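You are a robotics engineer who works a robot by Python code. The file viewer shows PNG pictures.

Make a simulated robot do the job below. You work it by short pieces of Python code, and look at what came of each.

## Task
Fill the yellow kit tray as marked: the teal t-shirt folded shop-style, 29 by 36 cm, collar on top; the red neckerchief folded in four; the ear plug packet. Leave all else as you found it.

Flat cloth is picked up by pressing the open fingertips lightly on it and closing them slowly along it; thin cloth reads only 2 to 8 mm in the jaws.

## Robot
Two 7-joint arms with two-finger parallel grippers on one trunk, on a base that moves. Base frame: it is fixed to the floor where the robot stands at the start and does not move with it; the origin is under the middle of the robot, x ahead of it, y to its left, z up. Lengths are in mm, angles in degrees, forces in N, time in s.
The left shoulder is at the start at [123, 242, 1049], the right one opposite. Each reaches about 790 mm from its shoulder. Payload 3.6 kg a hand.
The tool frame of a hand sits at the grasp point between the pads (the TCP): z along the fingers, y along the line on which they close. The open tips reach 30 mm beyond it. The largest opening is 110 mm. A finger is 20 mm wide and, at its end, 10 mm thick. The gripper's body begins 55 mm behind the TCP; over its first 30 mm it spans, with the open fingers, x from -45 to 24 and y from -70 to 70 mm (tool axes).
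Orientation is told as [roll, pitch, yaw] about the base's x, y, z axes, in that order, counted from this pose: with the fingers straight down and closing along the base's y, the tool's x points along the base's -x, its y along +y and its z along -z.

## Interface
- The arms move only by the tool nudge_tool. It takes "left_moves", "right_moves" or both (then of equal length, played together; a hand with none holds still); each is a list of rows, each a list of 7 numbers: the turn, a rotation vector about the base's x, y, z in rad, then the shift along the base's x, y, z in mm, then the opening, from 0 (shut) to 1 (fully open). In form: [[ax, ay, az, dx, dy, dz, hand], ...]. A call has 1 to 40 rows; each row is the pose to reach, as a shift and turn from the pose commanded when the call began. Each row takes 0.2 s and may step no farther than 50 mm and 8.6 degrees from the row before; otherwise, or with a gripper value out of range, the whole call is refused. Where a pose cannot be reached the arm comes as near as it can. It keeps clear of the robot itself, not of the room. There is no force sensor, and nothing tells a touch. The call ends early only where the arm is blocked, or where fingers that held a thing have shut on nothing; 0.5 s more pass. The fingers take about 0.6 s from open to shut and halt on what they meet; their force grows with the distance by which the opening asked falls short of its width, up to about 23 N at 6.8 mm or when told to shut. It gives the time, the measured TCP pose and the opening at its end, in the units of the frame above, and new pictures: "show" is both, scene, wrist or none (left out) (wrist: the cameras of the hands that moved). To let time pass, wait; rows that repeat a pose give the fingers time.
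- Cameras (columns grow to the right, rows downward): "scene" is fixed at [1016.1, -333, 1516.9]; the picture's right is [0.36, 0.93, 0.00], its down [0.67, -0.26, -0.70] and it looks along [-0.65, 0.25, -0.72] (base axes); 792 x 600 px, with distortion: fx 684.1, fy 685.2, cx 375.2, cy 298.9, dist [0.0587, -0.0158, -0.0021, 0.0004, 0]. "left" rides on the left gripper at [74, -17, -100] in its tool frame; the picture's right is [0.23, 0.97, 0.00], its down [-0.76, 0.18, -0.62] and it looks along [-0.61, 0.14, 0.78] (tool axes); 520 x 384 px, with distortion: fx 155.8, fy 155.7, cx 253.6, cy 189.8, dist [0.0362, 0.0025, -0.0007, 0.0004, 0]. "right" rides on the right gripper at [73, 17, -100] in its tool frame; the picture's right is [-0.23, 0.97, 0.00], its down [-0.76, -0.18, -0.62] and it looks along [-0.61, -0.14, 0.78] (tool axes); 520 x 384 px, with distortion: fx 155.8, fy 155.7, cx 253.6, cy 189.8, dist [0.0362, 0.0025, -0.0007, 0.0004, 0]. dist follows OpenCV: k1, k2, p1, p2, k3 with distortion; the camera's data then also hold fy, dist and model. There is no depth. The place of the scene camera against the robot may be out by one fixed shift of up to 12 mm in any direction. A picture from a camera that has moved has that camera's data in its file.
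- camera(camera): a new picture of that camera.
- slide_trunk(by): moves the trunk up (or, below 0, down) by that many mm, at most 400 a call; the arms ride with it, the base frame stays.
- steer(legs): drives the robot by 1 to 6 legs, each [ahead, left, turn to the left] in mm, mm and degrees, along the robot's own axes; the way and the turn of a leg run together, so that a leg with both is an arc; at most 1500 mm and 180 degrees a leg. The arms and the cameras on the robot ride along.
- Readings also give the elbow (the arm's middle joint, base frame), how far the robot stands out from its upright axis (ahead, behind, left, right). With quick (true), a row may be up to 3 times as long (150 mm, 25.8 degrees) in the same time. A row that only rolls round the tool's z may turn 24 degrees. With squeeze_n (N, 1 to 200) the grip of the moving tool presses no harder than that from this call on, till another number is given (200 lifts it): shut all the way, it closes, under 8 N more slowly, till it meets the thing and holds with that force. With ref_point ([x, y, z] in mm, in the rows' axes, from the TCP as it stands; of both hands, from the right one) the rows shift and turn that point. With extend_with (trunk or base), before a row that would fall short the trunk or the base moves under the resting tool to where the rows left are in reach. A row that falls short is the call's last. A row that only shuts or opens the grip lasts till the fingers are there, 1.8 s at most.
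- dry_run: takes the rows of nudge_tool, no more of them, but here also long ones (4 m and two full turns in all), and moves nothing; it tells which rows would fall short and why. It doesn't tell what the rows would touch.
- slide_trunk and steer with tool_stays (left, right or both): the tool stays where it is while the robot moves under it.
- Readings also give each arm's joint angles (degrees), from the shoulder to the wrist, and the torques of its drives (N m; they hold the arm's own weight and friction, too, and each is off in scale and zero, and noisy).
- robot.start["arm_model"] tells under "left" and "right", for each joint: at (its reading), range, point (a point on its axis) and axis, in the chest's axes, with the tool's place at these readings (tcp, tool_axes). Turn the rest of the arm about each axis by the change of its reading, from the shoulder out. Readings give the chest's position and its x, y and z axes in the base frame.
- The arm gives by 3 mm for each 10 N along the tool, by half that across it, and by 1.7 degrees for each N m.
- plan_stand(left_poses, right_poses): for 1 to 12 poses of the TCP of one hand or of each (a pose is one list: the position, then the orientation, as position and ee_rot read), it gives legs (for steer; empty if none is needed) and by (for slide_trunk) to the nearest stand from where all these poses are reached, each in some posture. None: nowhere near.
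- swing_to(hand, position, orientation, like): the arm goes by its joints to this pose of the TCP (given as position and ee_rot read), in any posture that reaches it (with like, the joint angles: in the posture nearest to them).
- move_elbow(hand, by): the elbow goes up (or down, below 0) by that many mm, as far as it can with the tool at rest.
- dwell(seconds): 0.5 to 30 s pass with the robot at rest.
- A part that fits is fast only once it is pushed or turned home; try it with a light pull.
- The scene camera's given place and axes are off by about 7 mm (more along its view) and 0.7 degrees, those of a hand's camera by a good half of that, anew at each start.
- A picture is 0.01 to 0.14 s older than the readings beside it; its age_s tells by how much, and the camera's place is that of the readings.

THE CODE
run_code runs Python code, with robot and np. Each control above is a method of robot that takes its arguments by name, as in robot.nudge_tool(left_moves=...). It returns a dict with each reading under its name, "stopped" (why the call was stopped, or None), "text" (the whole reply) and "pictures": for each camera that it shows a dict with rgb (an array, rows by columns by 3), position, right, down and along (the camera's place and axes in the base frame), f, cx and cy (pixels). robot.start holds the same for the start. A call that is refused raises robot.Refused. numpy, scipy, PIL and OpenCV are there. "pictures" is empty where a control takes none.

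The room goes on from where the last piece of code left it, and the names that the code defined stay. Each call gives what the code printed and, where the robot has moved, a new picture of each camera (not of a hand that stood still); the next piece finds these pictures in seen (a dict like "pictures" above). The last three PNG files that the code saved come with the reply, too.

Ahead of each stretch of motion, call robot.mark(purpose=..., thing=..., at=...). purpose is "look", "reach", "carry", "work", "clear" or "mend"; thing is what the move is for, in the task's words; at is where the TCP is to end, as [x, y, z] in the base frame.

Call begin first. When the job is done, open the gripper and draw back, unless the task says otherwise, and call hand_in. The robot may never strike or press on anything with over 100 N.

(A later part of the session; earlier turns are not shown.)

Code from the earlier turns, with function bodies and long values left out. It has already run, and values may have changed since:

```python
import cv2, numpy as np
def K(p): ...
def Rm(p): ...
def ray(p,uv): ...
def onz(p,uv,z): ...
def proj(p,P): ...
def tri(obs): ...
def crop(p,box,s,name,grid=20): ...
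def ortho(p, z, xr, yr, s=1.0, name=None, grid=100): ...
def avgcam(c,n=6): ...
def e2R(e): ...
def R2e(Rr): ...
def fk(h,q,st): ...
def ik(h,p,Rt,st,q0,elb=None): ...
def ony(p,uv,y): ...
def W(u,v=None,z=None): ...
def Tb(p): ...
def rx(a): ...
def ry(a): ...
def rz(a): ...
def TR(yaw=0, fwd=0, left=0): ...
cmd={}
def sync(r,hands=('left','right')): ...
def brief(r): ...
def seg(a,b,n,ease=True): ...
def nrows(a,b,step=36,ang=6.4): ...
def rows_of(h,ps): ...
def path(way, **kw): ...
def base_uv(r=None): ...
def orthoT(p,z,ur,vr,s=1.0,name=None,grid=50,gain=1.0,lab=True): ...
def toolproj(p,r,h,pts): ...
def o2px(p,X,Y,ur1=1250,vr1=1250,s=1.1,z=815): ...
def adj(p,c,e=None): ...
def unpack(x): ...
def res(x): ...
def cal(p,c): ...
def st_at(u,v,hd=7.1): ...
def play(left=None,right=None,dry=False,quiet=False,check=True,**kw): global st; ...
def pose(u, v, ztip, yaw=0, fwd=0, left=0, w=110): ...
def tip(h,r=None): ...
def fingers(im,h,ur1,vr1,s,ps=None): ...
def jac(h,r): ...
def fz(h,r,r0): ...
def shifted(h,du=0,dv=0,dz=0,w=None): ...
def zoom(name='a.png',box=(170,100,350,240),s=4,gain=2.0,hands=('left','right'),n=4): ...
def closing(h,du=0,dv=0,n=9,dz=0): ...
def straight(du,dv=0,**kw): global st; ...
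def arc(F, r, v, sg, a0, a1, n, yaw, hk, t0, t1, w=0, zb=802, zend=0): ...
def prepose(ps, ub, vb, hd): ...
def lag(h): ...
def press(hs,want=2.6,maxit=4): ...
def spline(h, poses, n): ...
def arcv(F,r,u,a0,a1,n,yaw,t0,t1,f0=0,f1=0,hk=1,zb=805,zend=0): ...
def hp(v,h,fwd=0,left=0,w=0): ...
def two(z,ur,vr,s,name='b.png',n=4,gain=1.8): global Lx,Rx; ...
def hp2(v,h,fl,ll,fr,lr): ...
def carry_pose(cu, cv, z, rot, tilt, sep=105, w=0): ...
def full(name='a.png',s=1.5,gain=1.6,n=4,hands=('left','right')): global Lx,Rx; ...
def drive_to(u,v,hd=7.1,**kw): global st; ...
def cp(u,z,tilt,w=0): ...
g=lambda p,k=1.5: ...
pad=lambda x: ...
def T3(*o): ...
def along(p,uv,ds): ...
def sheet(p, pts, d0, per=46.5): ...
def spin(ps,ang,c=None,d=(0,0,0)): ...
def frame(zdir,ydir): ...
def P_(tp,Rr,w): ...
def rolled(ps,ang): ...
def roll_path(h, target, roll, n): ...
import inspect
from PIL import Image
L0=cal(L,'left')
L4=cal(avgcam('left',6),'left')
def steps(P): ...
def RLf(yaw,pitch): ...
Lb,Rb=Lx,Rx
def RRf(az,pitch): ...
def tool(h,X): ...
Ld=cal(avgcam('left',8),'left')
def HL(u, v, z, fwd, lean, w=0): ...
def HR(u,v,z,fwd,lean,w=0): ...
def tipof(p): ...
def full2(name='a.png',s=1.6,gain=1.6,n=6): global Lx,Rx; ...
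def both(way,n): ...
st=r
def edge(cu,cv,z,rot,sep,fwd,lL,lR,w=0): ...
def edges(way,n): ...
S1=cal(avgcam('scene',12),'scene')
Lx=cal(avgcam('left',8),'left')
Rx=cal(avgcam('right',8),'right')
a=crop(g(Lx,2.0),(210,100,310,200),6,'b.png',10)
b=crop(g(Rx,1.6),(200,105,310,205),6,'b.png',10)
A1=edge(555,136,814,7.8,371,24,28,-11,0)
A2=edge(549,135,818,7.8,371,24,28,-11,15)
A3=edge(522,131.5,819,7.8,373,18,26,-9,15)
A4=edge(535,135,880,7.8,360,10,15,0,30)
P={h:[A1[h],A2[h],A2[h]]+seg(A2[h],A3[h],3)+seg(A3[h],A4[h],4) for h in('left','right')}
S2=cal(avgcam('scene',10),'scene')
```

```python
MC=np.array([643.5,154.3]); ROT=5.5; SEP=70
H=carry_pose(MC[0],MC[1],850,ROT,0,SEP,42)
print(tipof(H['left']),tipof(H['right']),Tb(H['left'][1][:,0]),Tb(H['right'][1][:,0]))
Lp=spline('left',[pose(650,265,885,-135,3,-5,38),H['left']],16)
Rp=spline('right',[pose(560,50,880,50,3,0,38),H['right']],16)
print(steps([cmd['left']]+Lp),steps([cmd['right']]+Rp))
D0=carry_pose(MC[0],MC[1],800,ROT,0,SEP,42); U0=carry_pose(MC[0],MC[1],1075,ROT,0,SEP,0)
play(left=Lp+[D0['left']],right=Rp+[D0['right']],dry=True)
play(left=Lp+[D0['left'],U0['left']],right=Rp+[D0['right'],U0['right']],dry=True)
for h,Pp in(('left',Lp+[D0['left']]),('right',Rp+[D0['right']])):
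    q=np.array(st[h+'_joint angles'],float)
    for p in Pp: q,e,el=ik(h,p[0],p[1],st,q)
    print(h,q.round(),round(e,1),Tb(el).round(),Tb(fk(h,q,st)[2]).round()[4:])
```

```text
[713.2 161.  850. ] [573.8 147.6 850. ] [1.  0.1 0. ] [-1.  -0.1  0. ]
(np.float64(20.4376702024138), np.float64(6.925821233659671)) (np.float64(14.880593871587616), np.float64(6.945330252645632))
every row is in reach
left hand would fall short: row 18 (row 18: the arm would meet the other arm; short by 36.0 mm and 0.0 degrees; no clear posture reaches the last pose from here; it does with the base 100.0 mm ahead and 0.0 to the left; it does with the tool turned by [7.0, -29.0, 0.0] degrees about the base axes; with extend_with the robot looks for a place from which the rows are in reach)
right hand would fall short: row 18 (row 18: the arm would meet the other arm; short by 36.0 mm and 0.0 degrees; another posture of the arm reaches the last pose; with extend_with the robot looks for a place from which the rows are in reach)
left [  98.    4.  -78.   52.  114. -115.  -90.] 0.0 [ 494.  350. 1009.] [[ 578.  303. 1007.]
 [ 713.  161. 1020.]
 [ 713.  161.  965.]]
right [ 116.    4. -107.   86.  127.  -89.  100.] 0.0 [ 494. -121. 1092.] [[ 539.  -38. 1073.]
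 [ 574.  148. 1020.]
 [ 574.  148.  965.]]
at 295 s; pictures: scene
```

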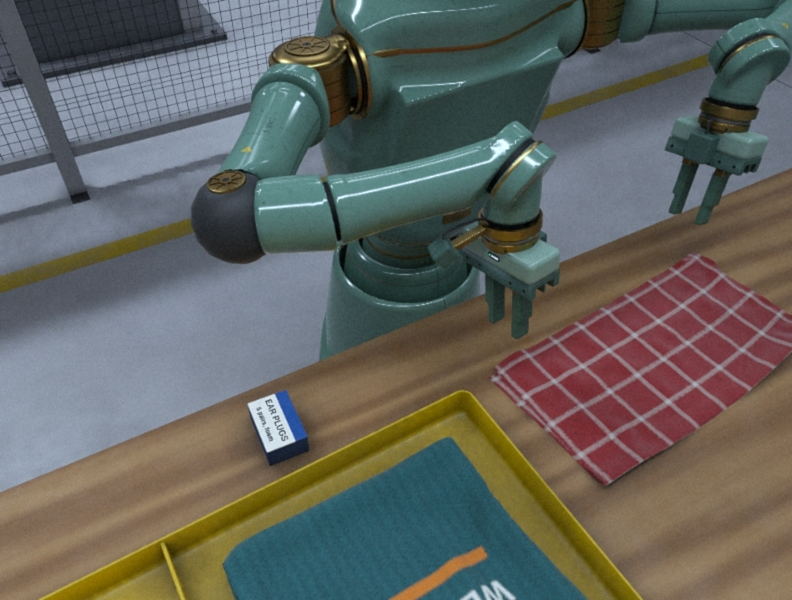

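```python
def offs(ps,du,dv=0): return (ps[0]+W(du,dv,0),ps[1],ps[2])
for du in (100,130):
  for zt in (1030,):
    seq=[carry_pose(MC[0],MC[1],850,ROT,0,SEP,42),carry_pose(MC[0],MC[1],800,ROT,0,SEP,42),carry_pose(MC[0],MC[1],920,ROT,0,SEP,0),carry_pose(MC[0],MC[1],zt,ROT,0,SEP,0),carry_pose(MC[0]+20,MC[1]-10,1075,45,15,SEP,0),carry_pose(MC[0]+60,MC[1]-30,1085,90,35,SEP,0)]
    L_=[offs(pose(680,265,885,-135,3,-5,38),-du)]+[offs(s['left'],-du) for s in seq]; R_=[offs(pose(560,50,880,50,3,0,38),-du)]+[offs(s['right'],-du) for s in seq]
    print(du,zt,end=' '); play(left=L_,right=R_,dry=True)
```

```text
100 1030 right hand would fall short: row 6 (row 6: joint 5 at its end (1 is at the shoulder); short by 33.0 mm and 20.0 degrees; another posture of the arm reaches the last pose; with extend_with the robot looks for a place from which the rows are in reach)
130 1030 right hand would fall short: row 6 (row 6: joint 5 at its end (1 is at the shoulder); short by 47.0 mm and 28.0 degrees; another posture of the arm reaches the last pose; with extend_with the robot looks for a place from which the rows are in reach)
at 295 s; pictures: scene
```

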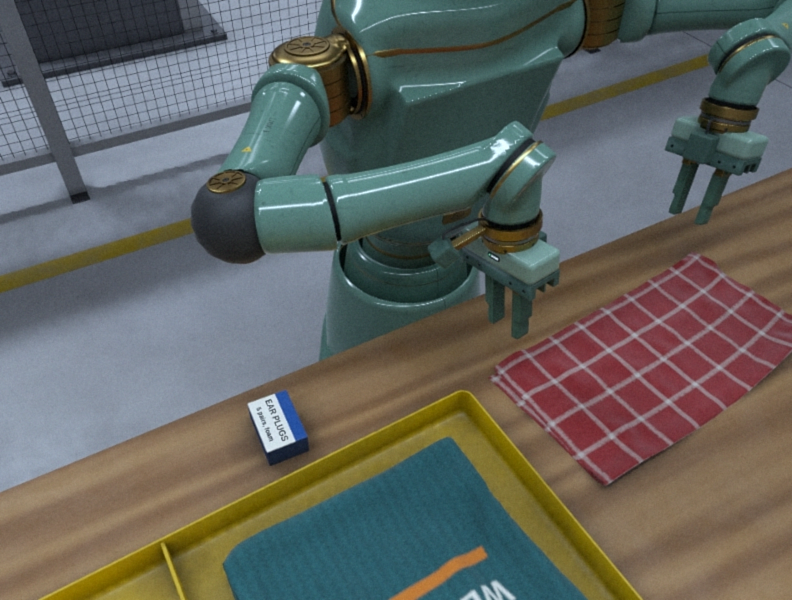

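```python
for du in (70,100):
  for (d1,z1,t1,d2,z2,t2) in [(50,1030,8,100,1060,35),(70,1030,15,110,1060,35),(40,1020,0,100,1060,35),(90,1035,20,120,1070,40)]:
    seq=[carry_pose(MC[0],MC[1],850,ROT,0,SEP,42),carry_pose(MC[0],MC[1],800,ROT,0,SEP,42),carry_pose(MC[0],MC[1],920,ROT,0,SEP,0),carry_pose(MC[0],MC[1],1015,ROT,0,SEP,0),carry_pose(MC[0]+d1/2,MC[1]-10,(1015+z1)/2,25,t1/3,SEP,0),carry_pose(MC[0]+d1,MC[1]-20,z1,45,t1,SEP,0),carry_pose(MC[0]+(d1+d2)/2,MC[1]-30,(z1+z2)/2,68,(t1+t2)/2,SEP,0),carry_pose(MC[0]+d2,MC[1]-40,z2,90,t2,SEP,0)]
    L_=[offs(pose(680,265,885,-135,3,-5,38),-du)]+[offs(s['left'],-du) for s in seq]; R_=[offs(pose(560,50,880,50,3,0,38),-du)]+[offs(s['right'],-du) for s in seq]
    print(du,d1,z1,t1,end=' '); play(left=L_,right=R_,dry=True)
```

```text
70 50 1030 8 every row is in reach
70 70 1030 15 every row is in reach
70 40 1020 0 every row is in reach
70 90 1035 20 every row is in reach
100 50 1030 8 every row is in reach
100 70 1030 15 every row is in reach
100 40 1020 0 every row is in reach
100 90 1035 20 every row is in reach
at 295 s; pictures: scene
```

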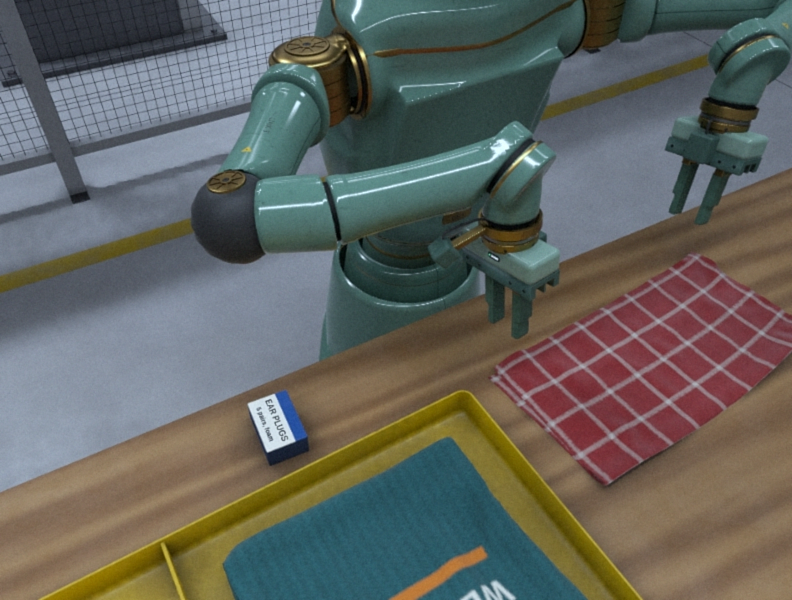

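```python
H=carry_pose(MC[0],MC[1],835,ROT,0,SEP,42)
robot.mark(purpose='reach',thing='red neckerchief',at=[float(x) for x in carry_pose(MC[0],MC[1],800,ROT,0,SEP,42)['left'][0]])
r=straight(88,0,tool_stays='right')
Lp=spline('left',[pose(685,255,880,-135,3,-5,38),H['left']],15)
Rp=spline('right',[pose(560,50,878,50,3,0,38),H['right']],16)
print(steps([cmd['left']]+Lp),steps([cmd['right']]+Rp))
play(left=Lp,right=Rp)
S2=cal(avgcam('scene',8),'scene')
orthoT(S2,803,(480,820),(-110,420),2.0,'a.png',gain=1.6)
two(803,(490,800),(-100,400),1.5)
```

```text
right cmd-meas [-1.1 -1.5  0.6]
t=297.7 stop=None base=[133.2, 132.0, 7.2] chest=[237.3, 146.5, 1054.6]
 left uvz=[592.2 322.1 908.2] rot=[10.4, -14.6, -77.7] w=30.5 q=[110  64 -84 135 118 -94  16] elbow=[ 431.  627. 1060.] tq=[9.97, -0.42, 5.86, -1.06, -0.06, 0.29, -0.05]
 right uvz=[555.4 -42.6 908.9] rot=[-10.0, 0.0, 105.1] w=29.7 q=[ 116   48  -88  139  126 -110   29] elbow=[ 501. -336. 1086.] tq=[10.75, -0.14, 7.19, -1.21, -0.36, -0.28, 0.11]
base uv (array([148.5, 114.5]), 7.2)
(np.float64(18.803793391021724), np.float64(7.403542052148507)) (np.float64(15.499219278300997), np.float64(6.960075980681897))
t=301.4 stop=None base=[132.9, 132.0, 7.2] chest=[236.7, 146.2, 1054.6]
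 left uvz=[712.1 160.4 865.2] rot=[0.0, 0.1, -167.5] w=42.4 q=[ 101   16  -81   85  124 -120  -66] elbow=[ 577.  415. 1023.] tq=[15.97, 0.43, 6.93, 0.5, -0.02, 0.17, -0.07]
 right uvz=[573.  147.8 864.8] rot=[0.0, 0.1, 12.4] w=42.7 q=[ 125    6 -106  106  129  -86  115] elbow=[ 572. -130. 1138.] tq=[13.53, 1.26, 7.88, -1.39, -0.34, -0.11, 0.11]
at 301 s; pictures: scene, right, left, a.png, b.png
```

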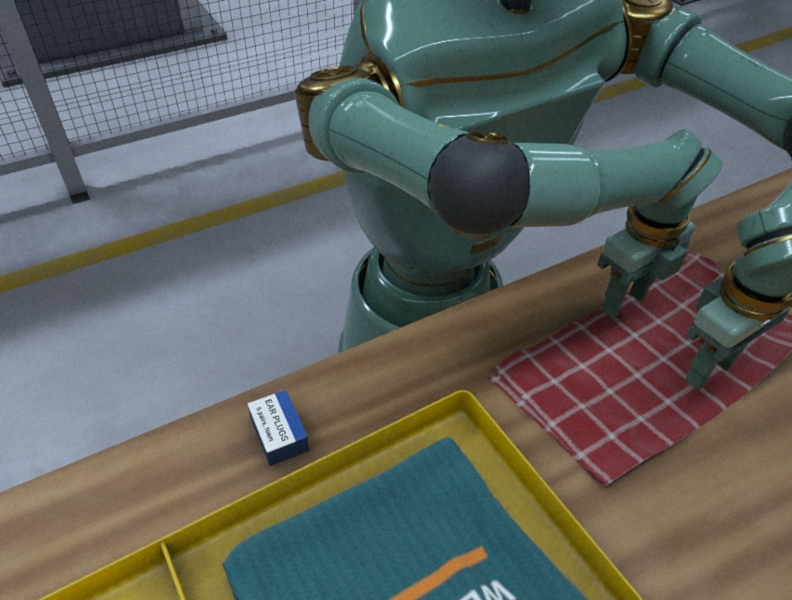

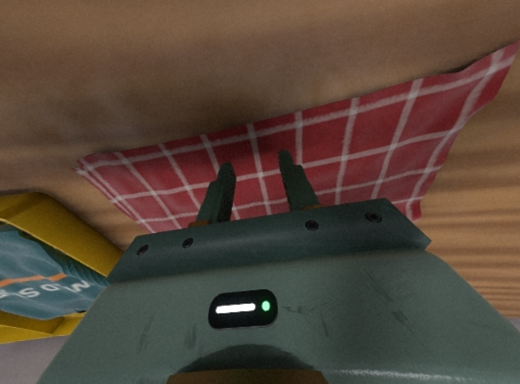

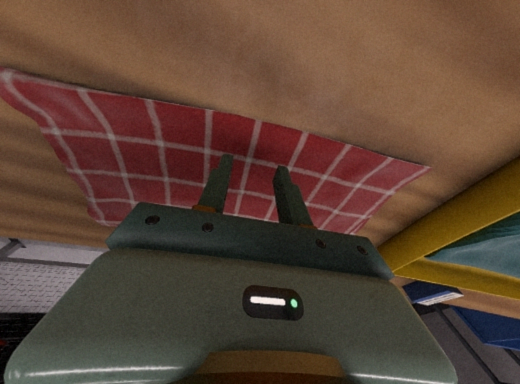

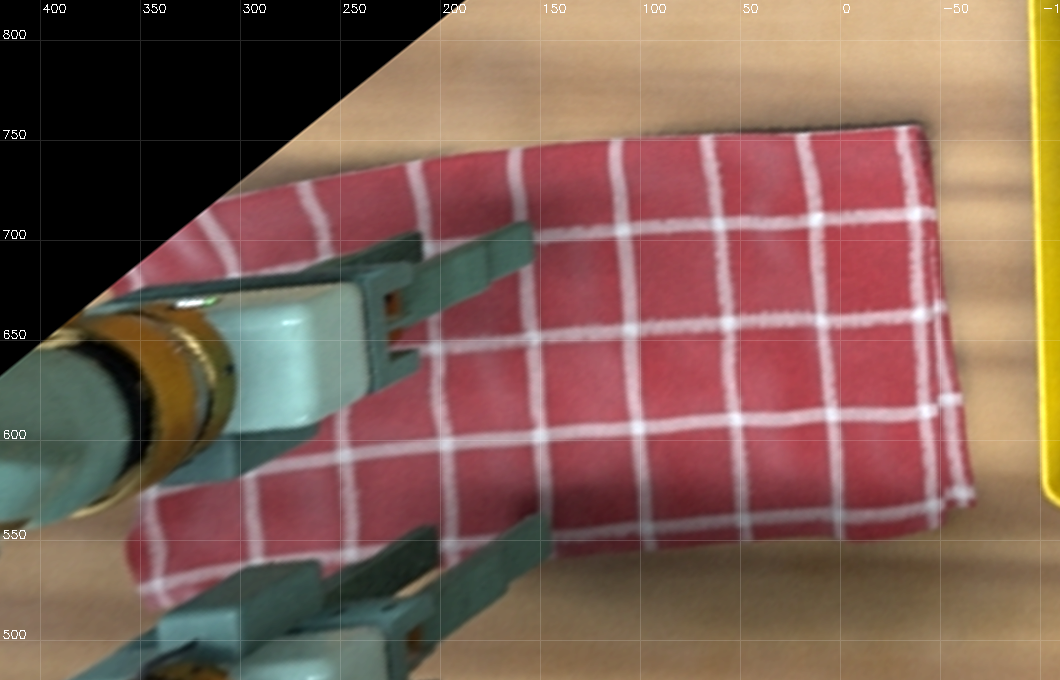

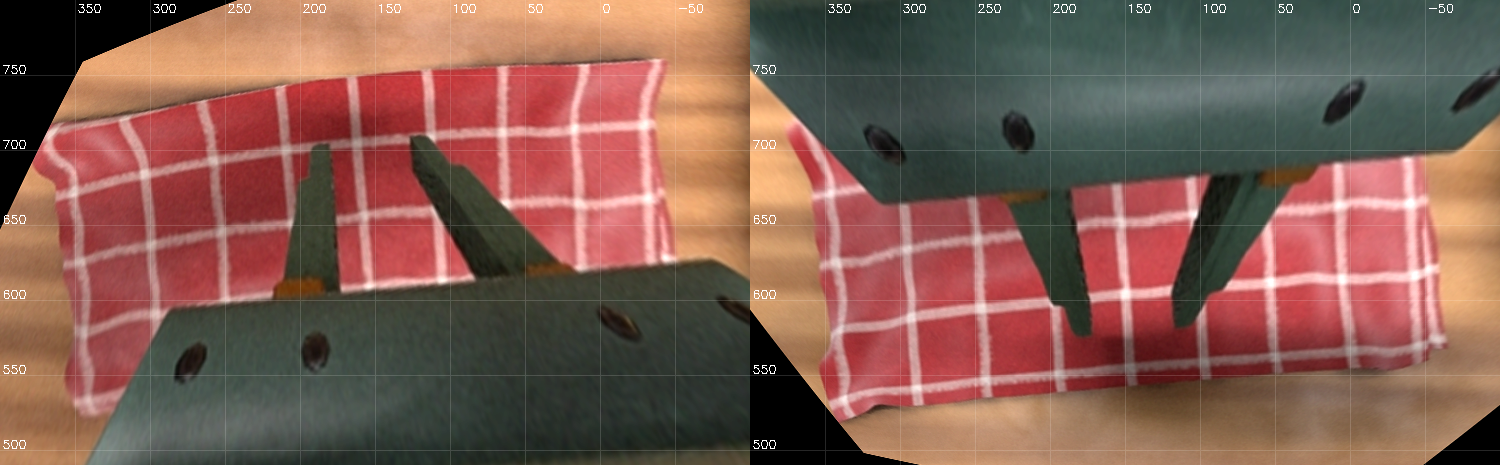

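```python
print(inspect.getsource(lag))
MC=np.array([643.5,154.0]); ROT=6.3
D0=carry_pose(MC[0],MC[1],800.3,ROT,0,SEP,42); D1=carry_pose(MC[0],MC[1],806,ROT,0,SEP,42)
play(**{h:seg(cmd[h],D1[h],3)+seg(D1[h],D0[h],2) for h in('left','right')})
press(('left','right'))
print(tip('left'),tip('right'))
```

```text
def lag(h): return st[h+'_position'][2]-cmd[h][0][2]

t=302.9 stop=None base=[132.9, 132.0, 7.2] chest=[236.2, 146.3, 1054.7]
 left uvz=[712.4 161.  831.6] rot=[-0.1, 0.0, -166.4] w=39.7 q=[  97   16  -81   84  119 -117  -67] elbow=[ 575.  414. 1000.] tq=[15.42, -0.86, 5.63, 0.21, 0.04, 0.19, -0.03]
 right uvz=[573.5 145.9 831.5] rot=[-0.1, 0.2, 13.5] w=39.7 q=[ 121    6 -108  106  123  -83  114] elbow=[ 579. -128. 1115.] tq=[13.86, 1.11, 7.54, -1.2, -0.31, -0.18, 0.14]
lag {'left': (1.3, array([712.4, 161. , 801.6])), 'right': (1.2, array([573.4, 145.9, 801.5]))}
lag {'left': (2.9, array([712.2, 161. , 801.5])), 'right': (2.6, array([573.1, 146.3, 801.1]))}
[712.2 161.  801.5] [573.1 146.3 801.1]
at 304 s; pictures: scene, right, left
```

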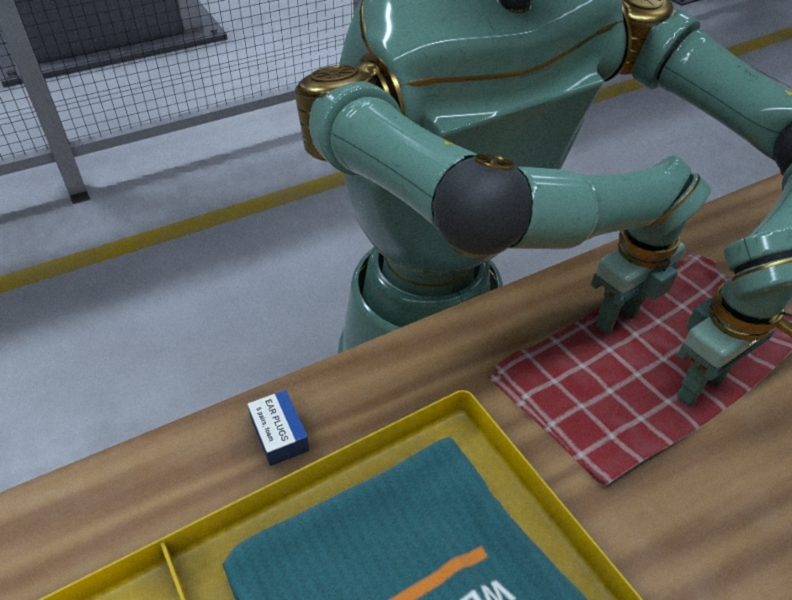

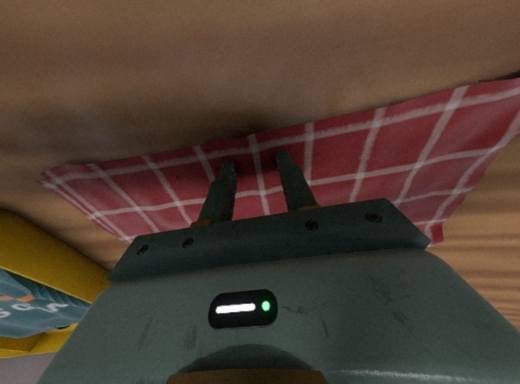

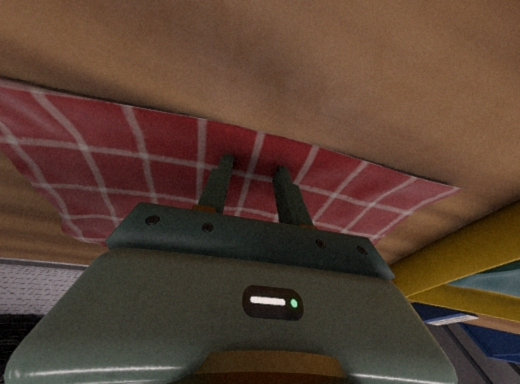

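```python
play(left=closing('left'),right=closing('right'))
U=carry_pose(MC[0],MC[1],845,ROT,0,SEP,0)
robot.mark(purpose='work',thing='red neckerchief',at=[float(x) for x in carry_pose(MC[0],MC[1],1015,ROT,0,SEP,0)['left'][0]])
play(**{h:seg(cmd[h],U[h],3) for h in('left','right')})
full(s=2.2,gain=1.9)
S2=cal(avgcam('scene',8),'scene')
crop(g(S2,1.6),(480,220,792,500),3.2,'b.png',20)
```

```text
t=312.6 stop=None base=[132.9, 132.0, 7.2] chest=[235.5, 146.4, 1055.1]
 left uvz=[712.1 161.4 832.9] rot=[0.0, 0.1, -166.7] w=7.3 q=[  97   16  -81   84  119 -117  -67] elbow=[ 575.  415. 1001.] tq=[12.15, -0.4, 4.05, 0.24, 0.18, 0.2, -0.06]
 right uvz=[573.5 146.2 831.1] rot=[-0.1, -0.1, 13.4] w=3.0 q=[ 121    6 -108  106  123  -83  115] elbow=[ 578. -127. 1115.] tq=[12.39, 0.57, 6.74, -0.95, -0.36, -0.06, 0.19]
t=313.7 stop=None base=[132.9, 132.0, 7.2] chest=[236.6, 146.6, 1054.8]
 left uvz=[712.8 161.6 875.5] rot=[0.0, -0.1, -166.7] w=3.5 q=[ 103   16  -81   84  126 -121  -65] elbow=[ 578.  416. 1031.] tq=[16.91, -0.53, 6.77, -0.48, 0.0, 0.08, -0.09]
 right uvz=[573.5 146.4 876.2] rot=[0.0, -0.1, 13.4] w=3.0 q=[ 126    6 -106  107  130  -86  114] elbow=[ 570. -132. 1146.] tq=[13.9, 1.95, 8.16, -1.51, -0.13, -0.21, 0.21]
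at 314 s; pictures: scene, right, left, a.png, b.png
```

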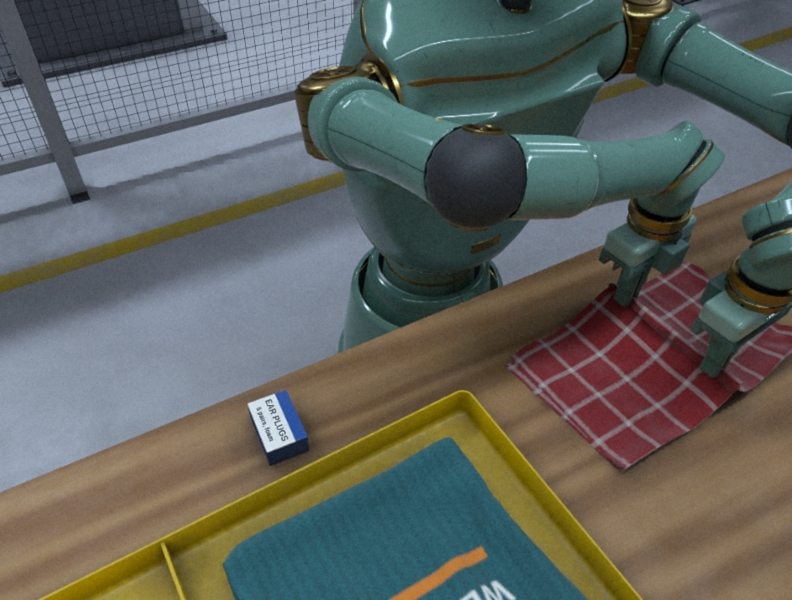

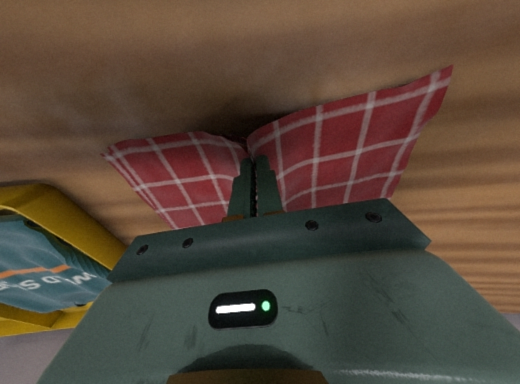

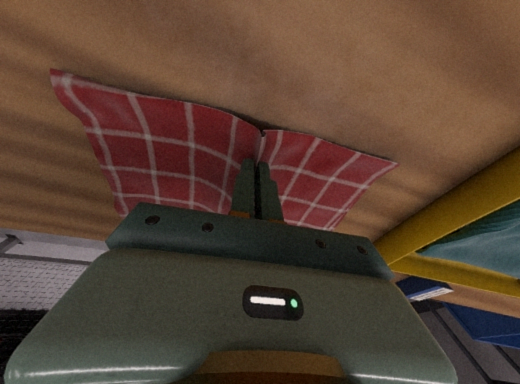

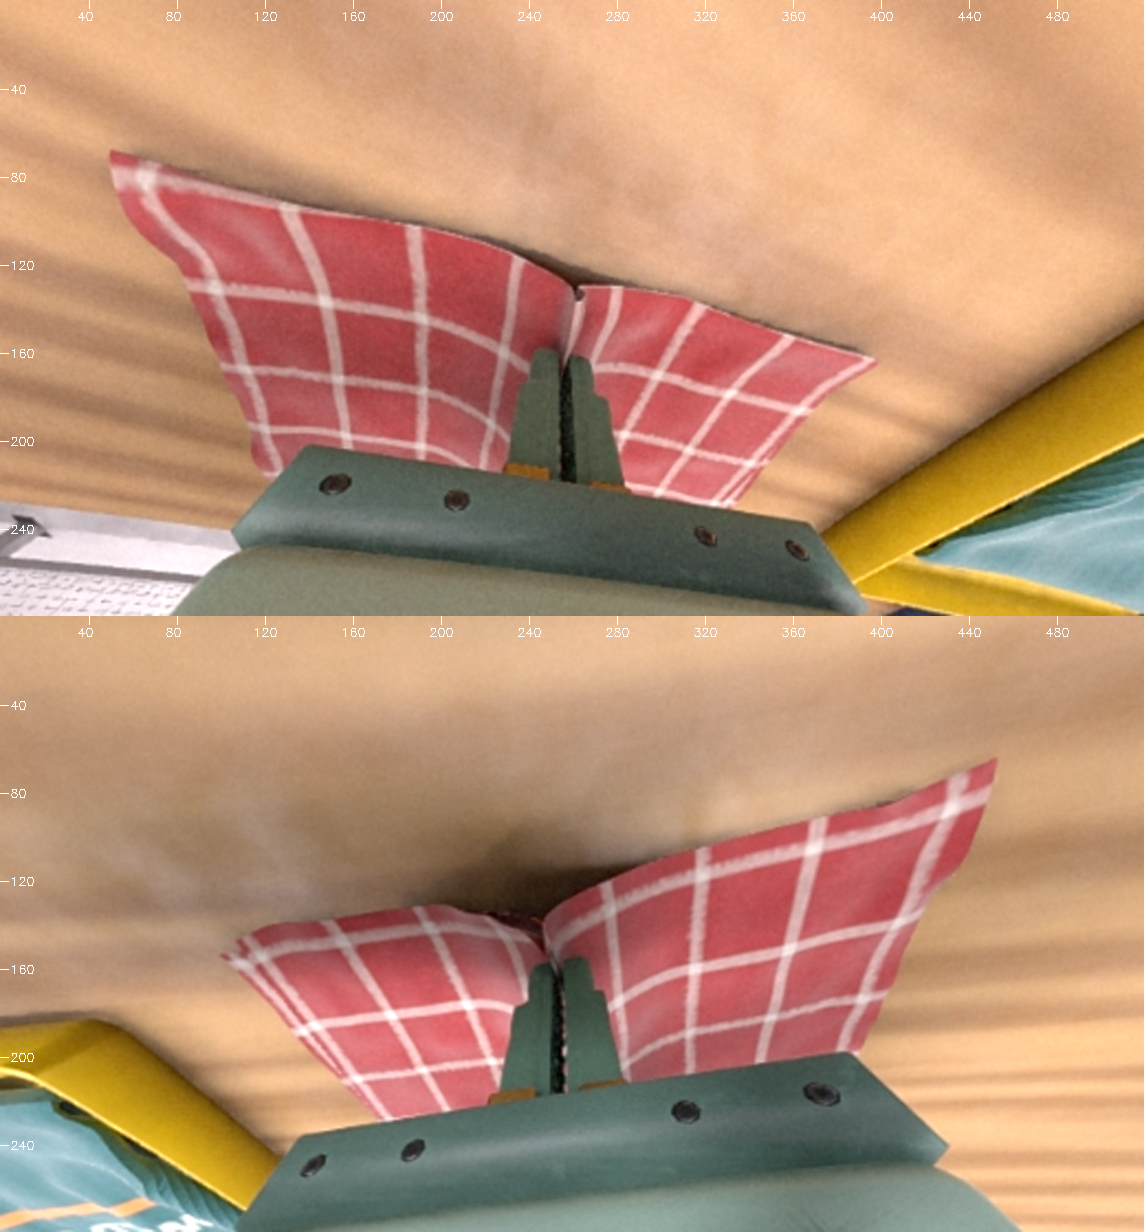

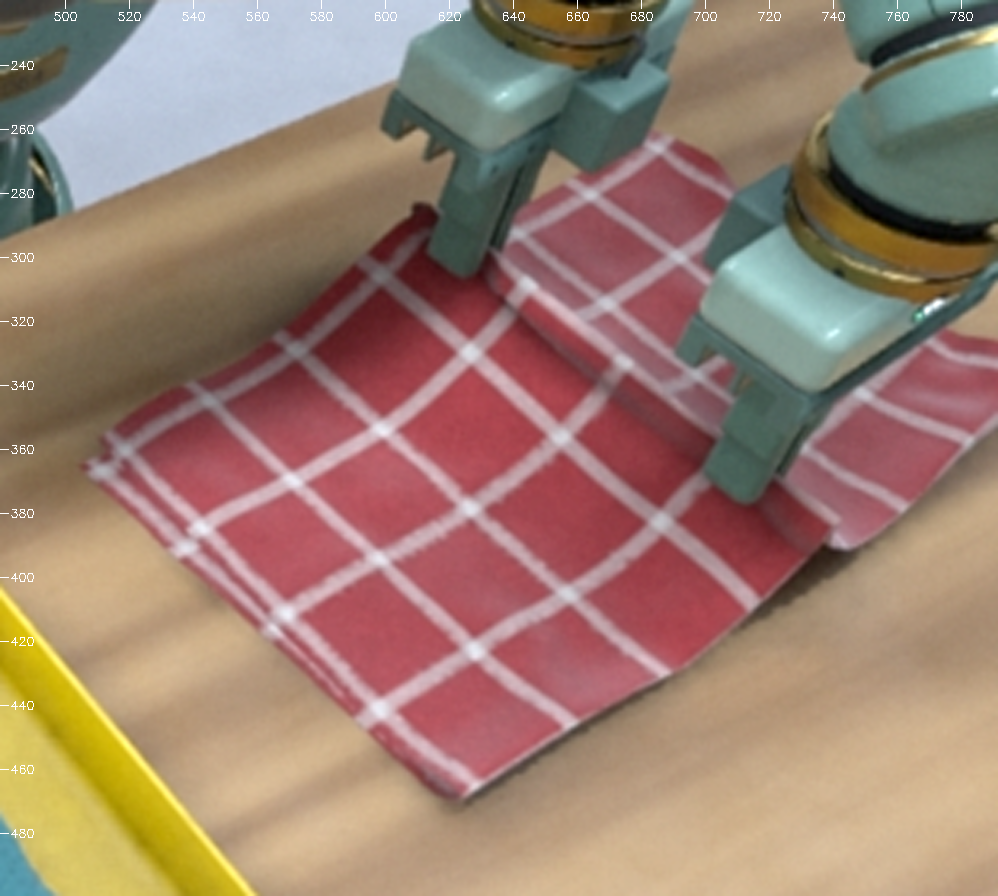

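```python
def cps(way,n,sep=None):
    S_=[carry_pose(w[0],w[1],w[2],w[3],w[4],sep or SEP,w[5] if len(w)>5 else 0) for w in way]
    # interpolate the pair's own parameters, so that the hands keep their distance
    return S_
def pair(way,n,sep=None):
    from scipy.interpolate import PchipInterpolator
    Wy=np.array([list(w)+[0]*(6-len(w)) for w in way],float)
    d=[max(np.linalg.norm(a[:3]-b[:3]),5.5*np.hypot(a[3]-b[3],a[4]-b[4]),1) for a,b in zip(Wy,Wy[1:])]
    s=np.r_[0,np.cumsum(d)]; s/=s[-1]; t=np.arange(1,n+1)/n; t=.6*t+.4*t*t*(3-2*t)
    X=PchipInterpolator(s,Wy)(t); C_=[carry_pose(x[0],x[1],x[2],x[3],x[4],sep or SEP,x[5]) for x in X]
    return {h:[c[h] for c in C_] for h in('left','right')}
P=pair([(MC[0],MC[1],845,ROT,0),(MC[0],MC[1],1012,ROT,0),(MC[0]+30,MC[1]-10,1025,25,4),(MC[0]+60,MC[1]-20,1035,45,12),(MC[0]+85,MC[1]-30,1052,68,25),(MC[0]+105,MC[1]-40,1075,90,40)],27)
print(steps([cmd['left']]+P['left']))
play(**P,dry=True)
play(**P)
full2()
S2=cal(avgcam('scene',8),'scene')
crop(g(S2,1.6),(480,100,792,540),2.2,'b.png',20)
```

```text
(np.float64(26.944510324323005), np.float64(6.759191712711995))
every row is in reach
t=319.6 stop=None base=[132.9, 132.0, 7.2] chest=[236.7, 146.6, 1054.3]
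 left uvz=[ 728.5  184.1 1098.6] rot=[39.9, -0.2, -82.9] w=3.2 q=[ 141   24  -94  102  115 -102   20] elbow=[ 519.  458. 1212.] tq=[12.82, 1.04, 6.64, -3.88, -0.59, -0.04, -0.16]
 right uvz=[ 728.5   44.1 1098.2] rot=[-40.2, 0.1, 96.8] w=3.0 q=[ 117   21  -65  102  116 -137   34] elbow=[ 566. -212. 1114.] tq=[14.71, -0.1, 7.69, -1.15, -0.93, -0.44, 0.13]
at 321 s; pictures: scene, right, left, a.png, b.png
```

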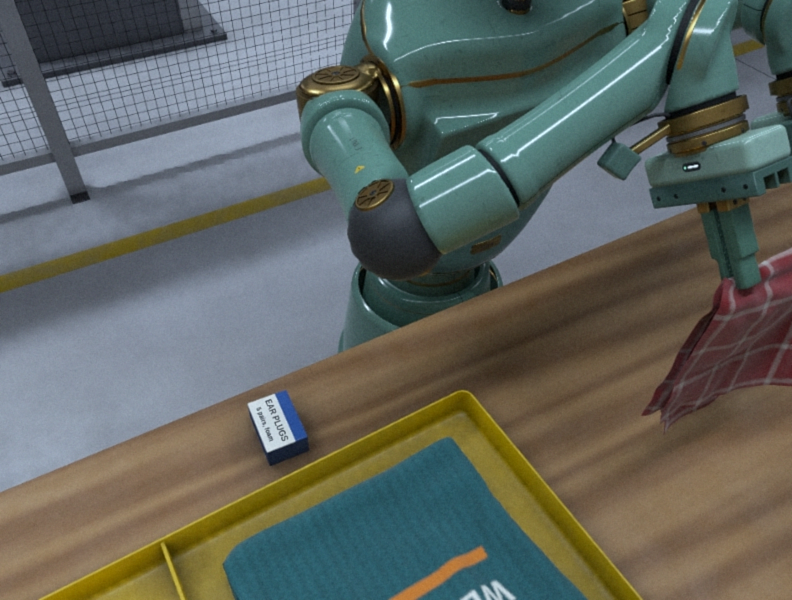

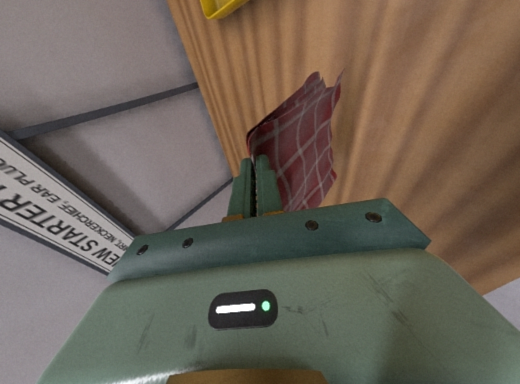

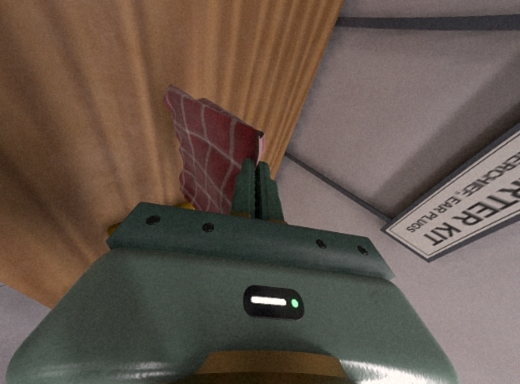

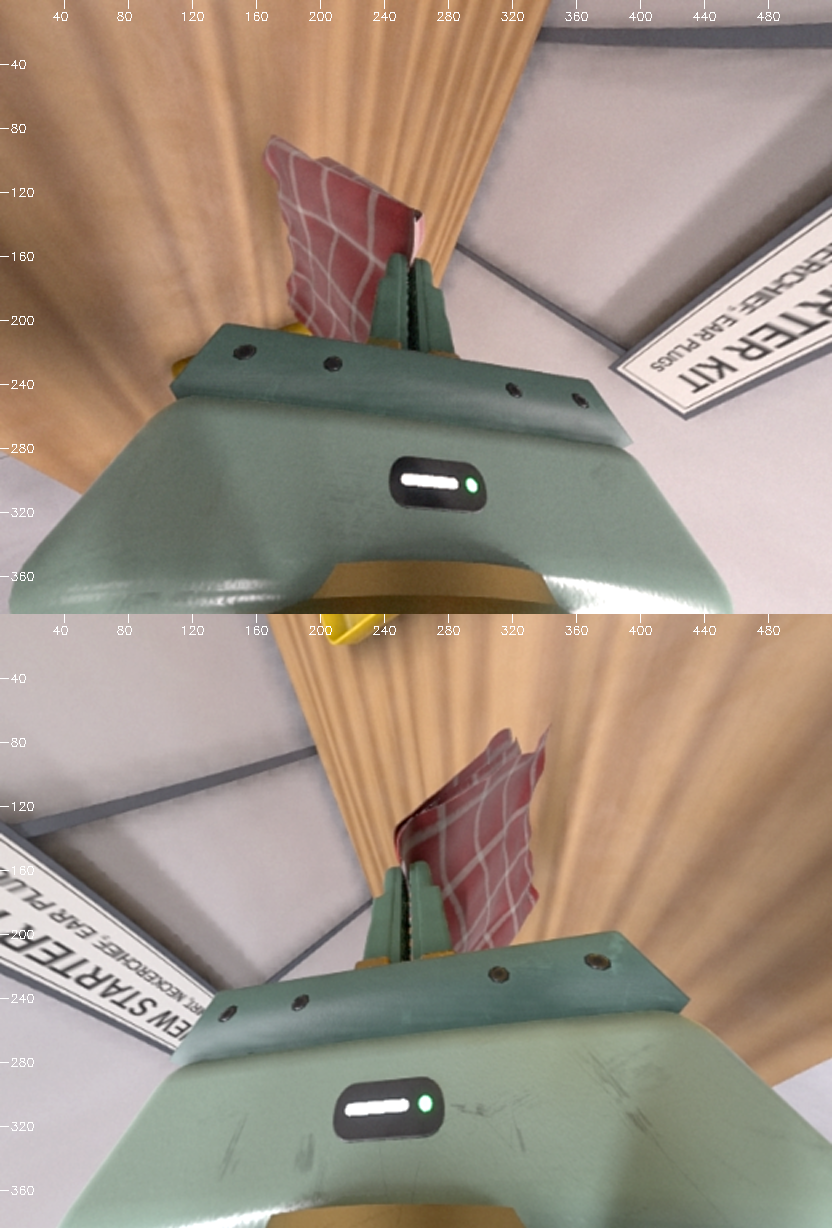

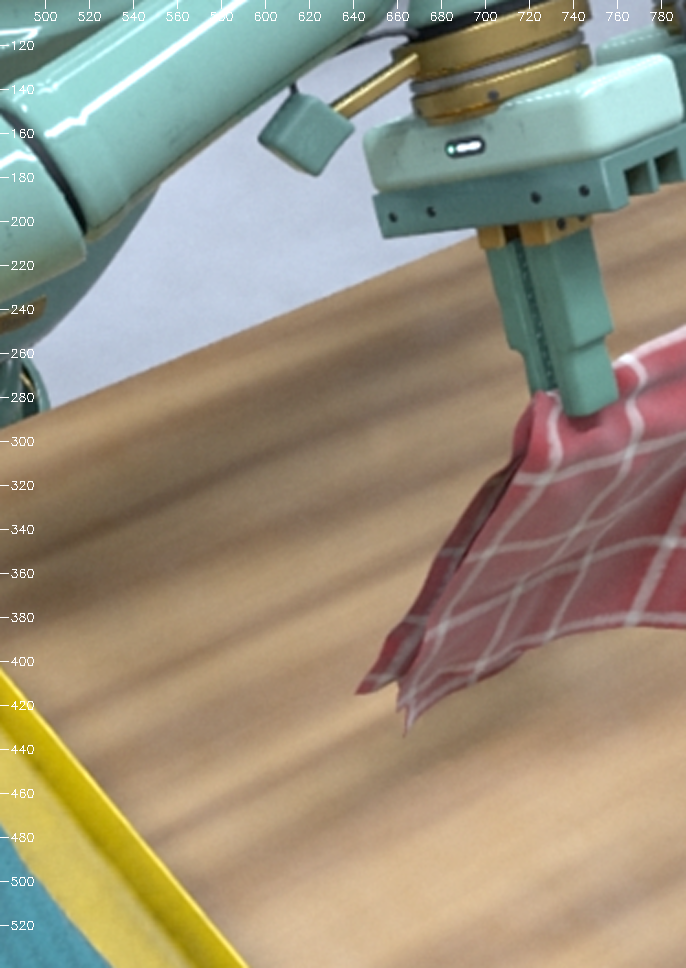

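```python
print(Tb(np.array(Lb['position'])),Tb(np.array(Ld['position'])),Tb(np.array(L4['position'])),Tb(np.array(L0['position'])))
a=crop(g(Lb,1.8),(30,0,270,150),4.5,'a.png',20)
b=crop(g(Ld,1.8),(130,40,340,180),5,'b.png',20)
c=crop(g(L4,1.6),(240,90,420,230),5,'c.png',20)
```

```text
[ 543.5  236.1 1388.4] [ 542.7  301.4 1393.6] [ 620.8  251.9 1336.4] [ 601.5  296.1 1294.6]
at 321 s; pictures: a.png, b.png, c.png
```

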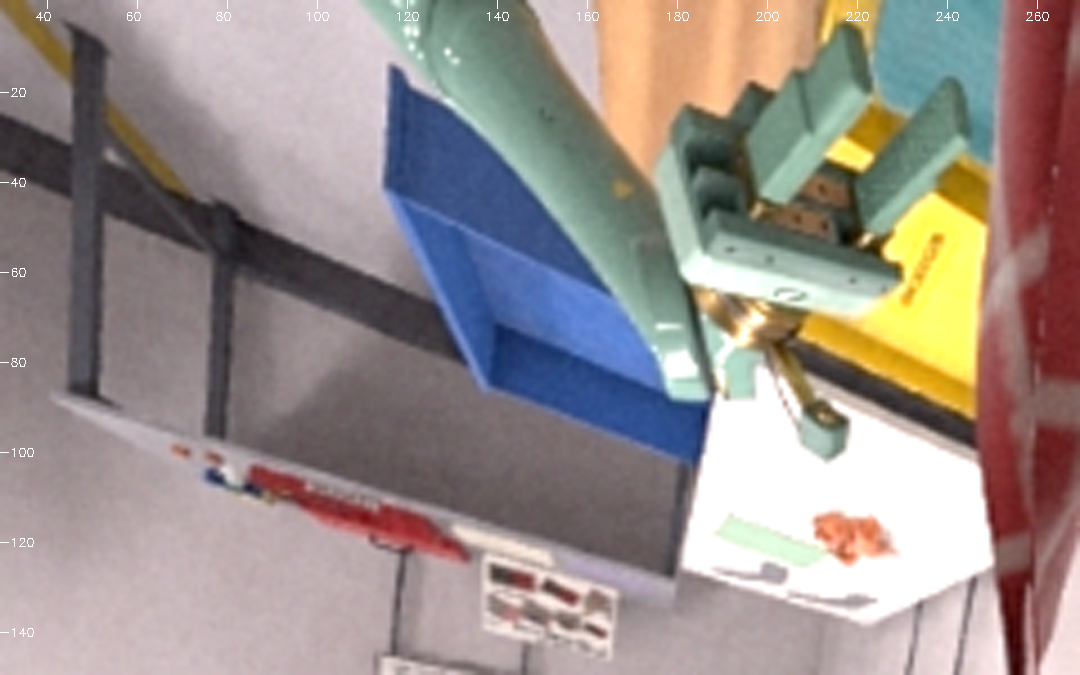

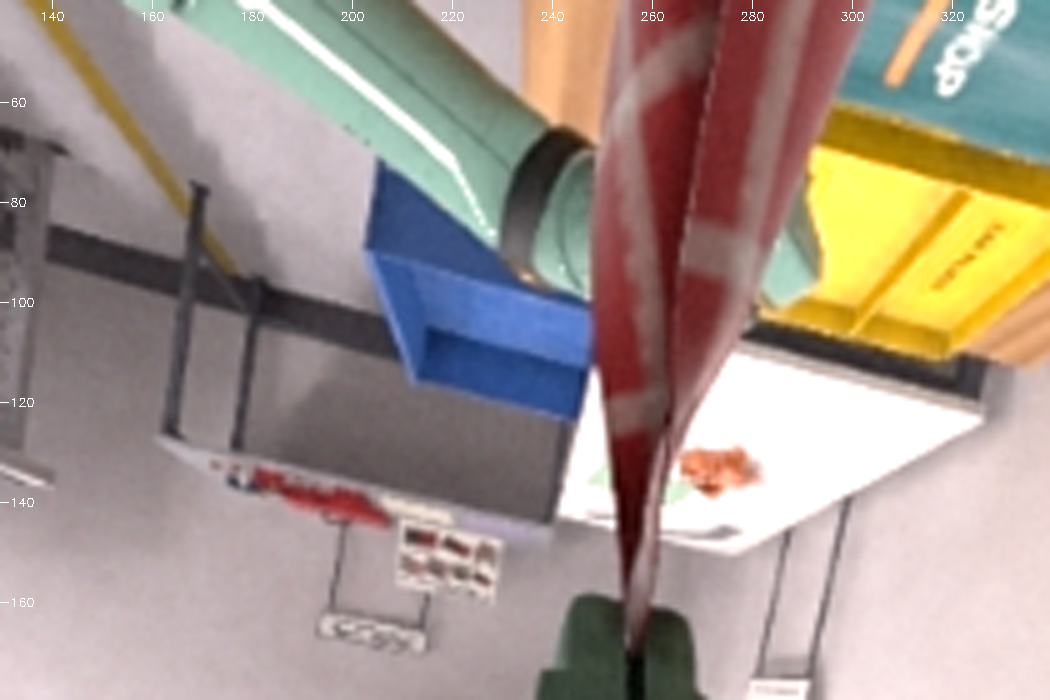

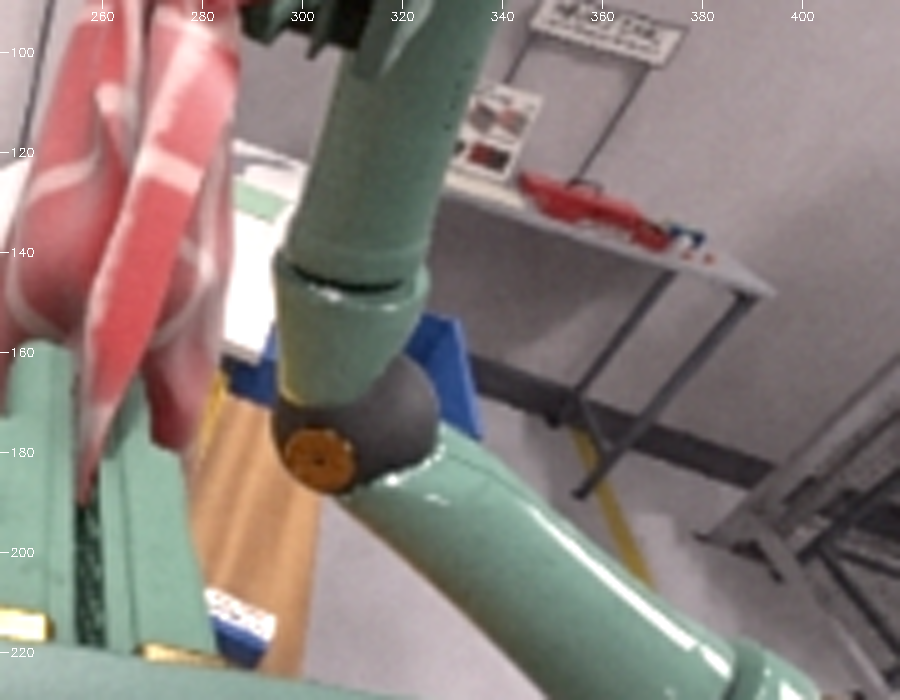

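```python
print(Tb(onz(Lb,(116.5,14),0)))
for z in (200,300,400,500,600): print(z,Tb(onz(Lb,(115.5,41),z)),Tb(onz(Ld,(202.5,89),z)),Tb(onz(Lb,(137,86),z)),Tb(onz(L4,(331.5,153.5),z)))
T3((Lb,(137,86)),(Ld,(212.3,116)),(L4,(331.5,153.5)))
```

```text
[ -118.9 -2201.7     0. ]
200 [ -144.5 -2304.4   200. ] [ -145.6 -2374.9   200. ] [ -149.9 -3446.    200. ] [ -239.3 -3645.6   200. ]
300 [  -86.6 -2090.6   300. ] [  -87.9 -2150.7   300. ] [  -91.6 -3136.2   300. ] [ -163.7 -3302.7   300. ]
400 [  -28.7 -1876.8   400. ] [  -30.2 -1926.5   400. ] [  -33.2 -2826.4   400. ] [  -88.  -2959.7   400. ]
500 [   29.2 -1663.1   500. ] [   27.4 -1702.2   500. ] [   25.1 -2516.5   500. ] [  -12.3 -2616.7   500. ]
600 [   87.1 -1449.3   600. ] [   85.1 -1478.    600. ] [   83.5 -2206.7   600. ] [   63.4 -2273.7   600. ]
[  155.6 -1838.7   722.3] 0.5
at 321 s; pictures: none, as the robot has not moved
```

```python
robot.mark(purpose='carry',thing='red neckerchief',at=[float(x) for x in W(660,-655,840)])
r=straight(28,-700)
print(tip('left'),tip('right'))
full2()
two(845,(560,1080),(-880,-440),1.3)
S2=cal(avgcam('scene',8),'scene')
orthoT(S2,845,(560,1080),(-880,-440),1.3,'c.png',gain=1.4)
```

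```text
t=324.6 stop=None base=[249.1, -551.9, 7.6] chest=[352.6, -536.0, 1054.2]
 left uvz=[ 759.3 -504.9 1098.4] rot=[39.9, -0.2, -82.7] w=3.2 q=[ 141   24  -94  101  115 -102   19] elbow=[ 547. -232. 1212.] tq=[13.4, 1.14, 6.35, -3.42, -0.63, -0.01, -0.08]
 right uvz=[ 760.  -645.3 1098.1] rot=[-40.1, 0.1, 97.5] w=3.0 q=[ 117   21  -65  102  116 -137   33] elbow=[ 599. -902. 1113.] tq=[15.17, -0.13, 7.73, -1.29, -0.84, -0.55, 0.17]
base uv (array([ 179. , -578.5]), 7.6)
[ 778.6 -504.9 1075.4] [ 779.3 -645.2 1075.2]
at 327 s; pictures: scene, right, left, a.png, b.png, c.png
```

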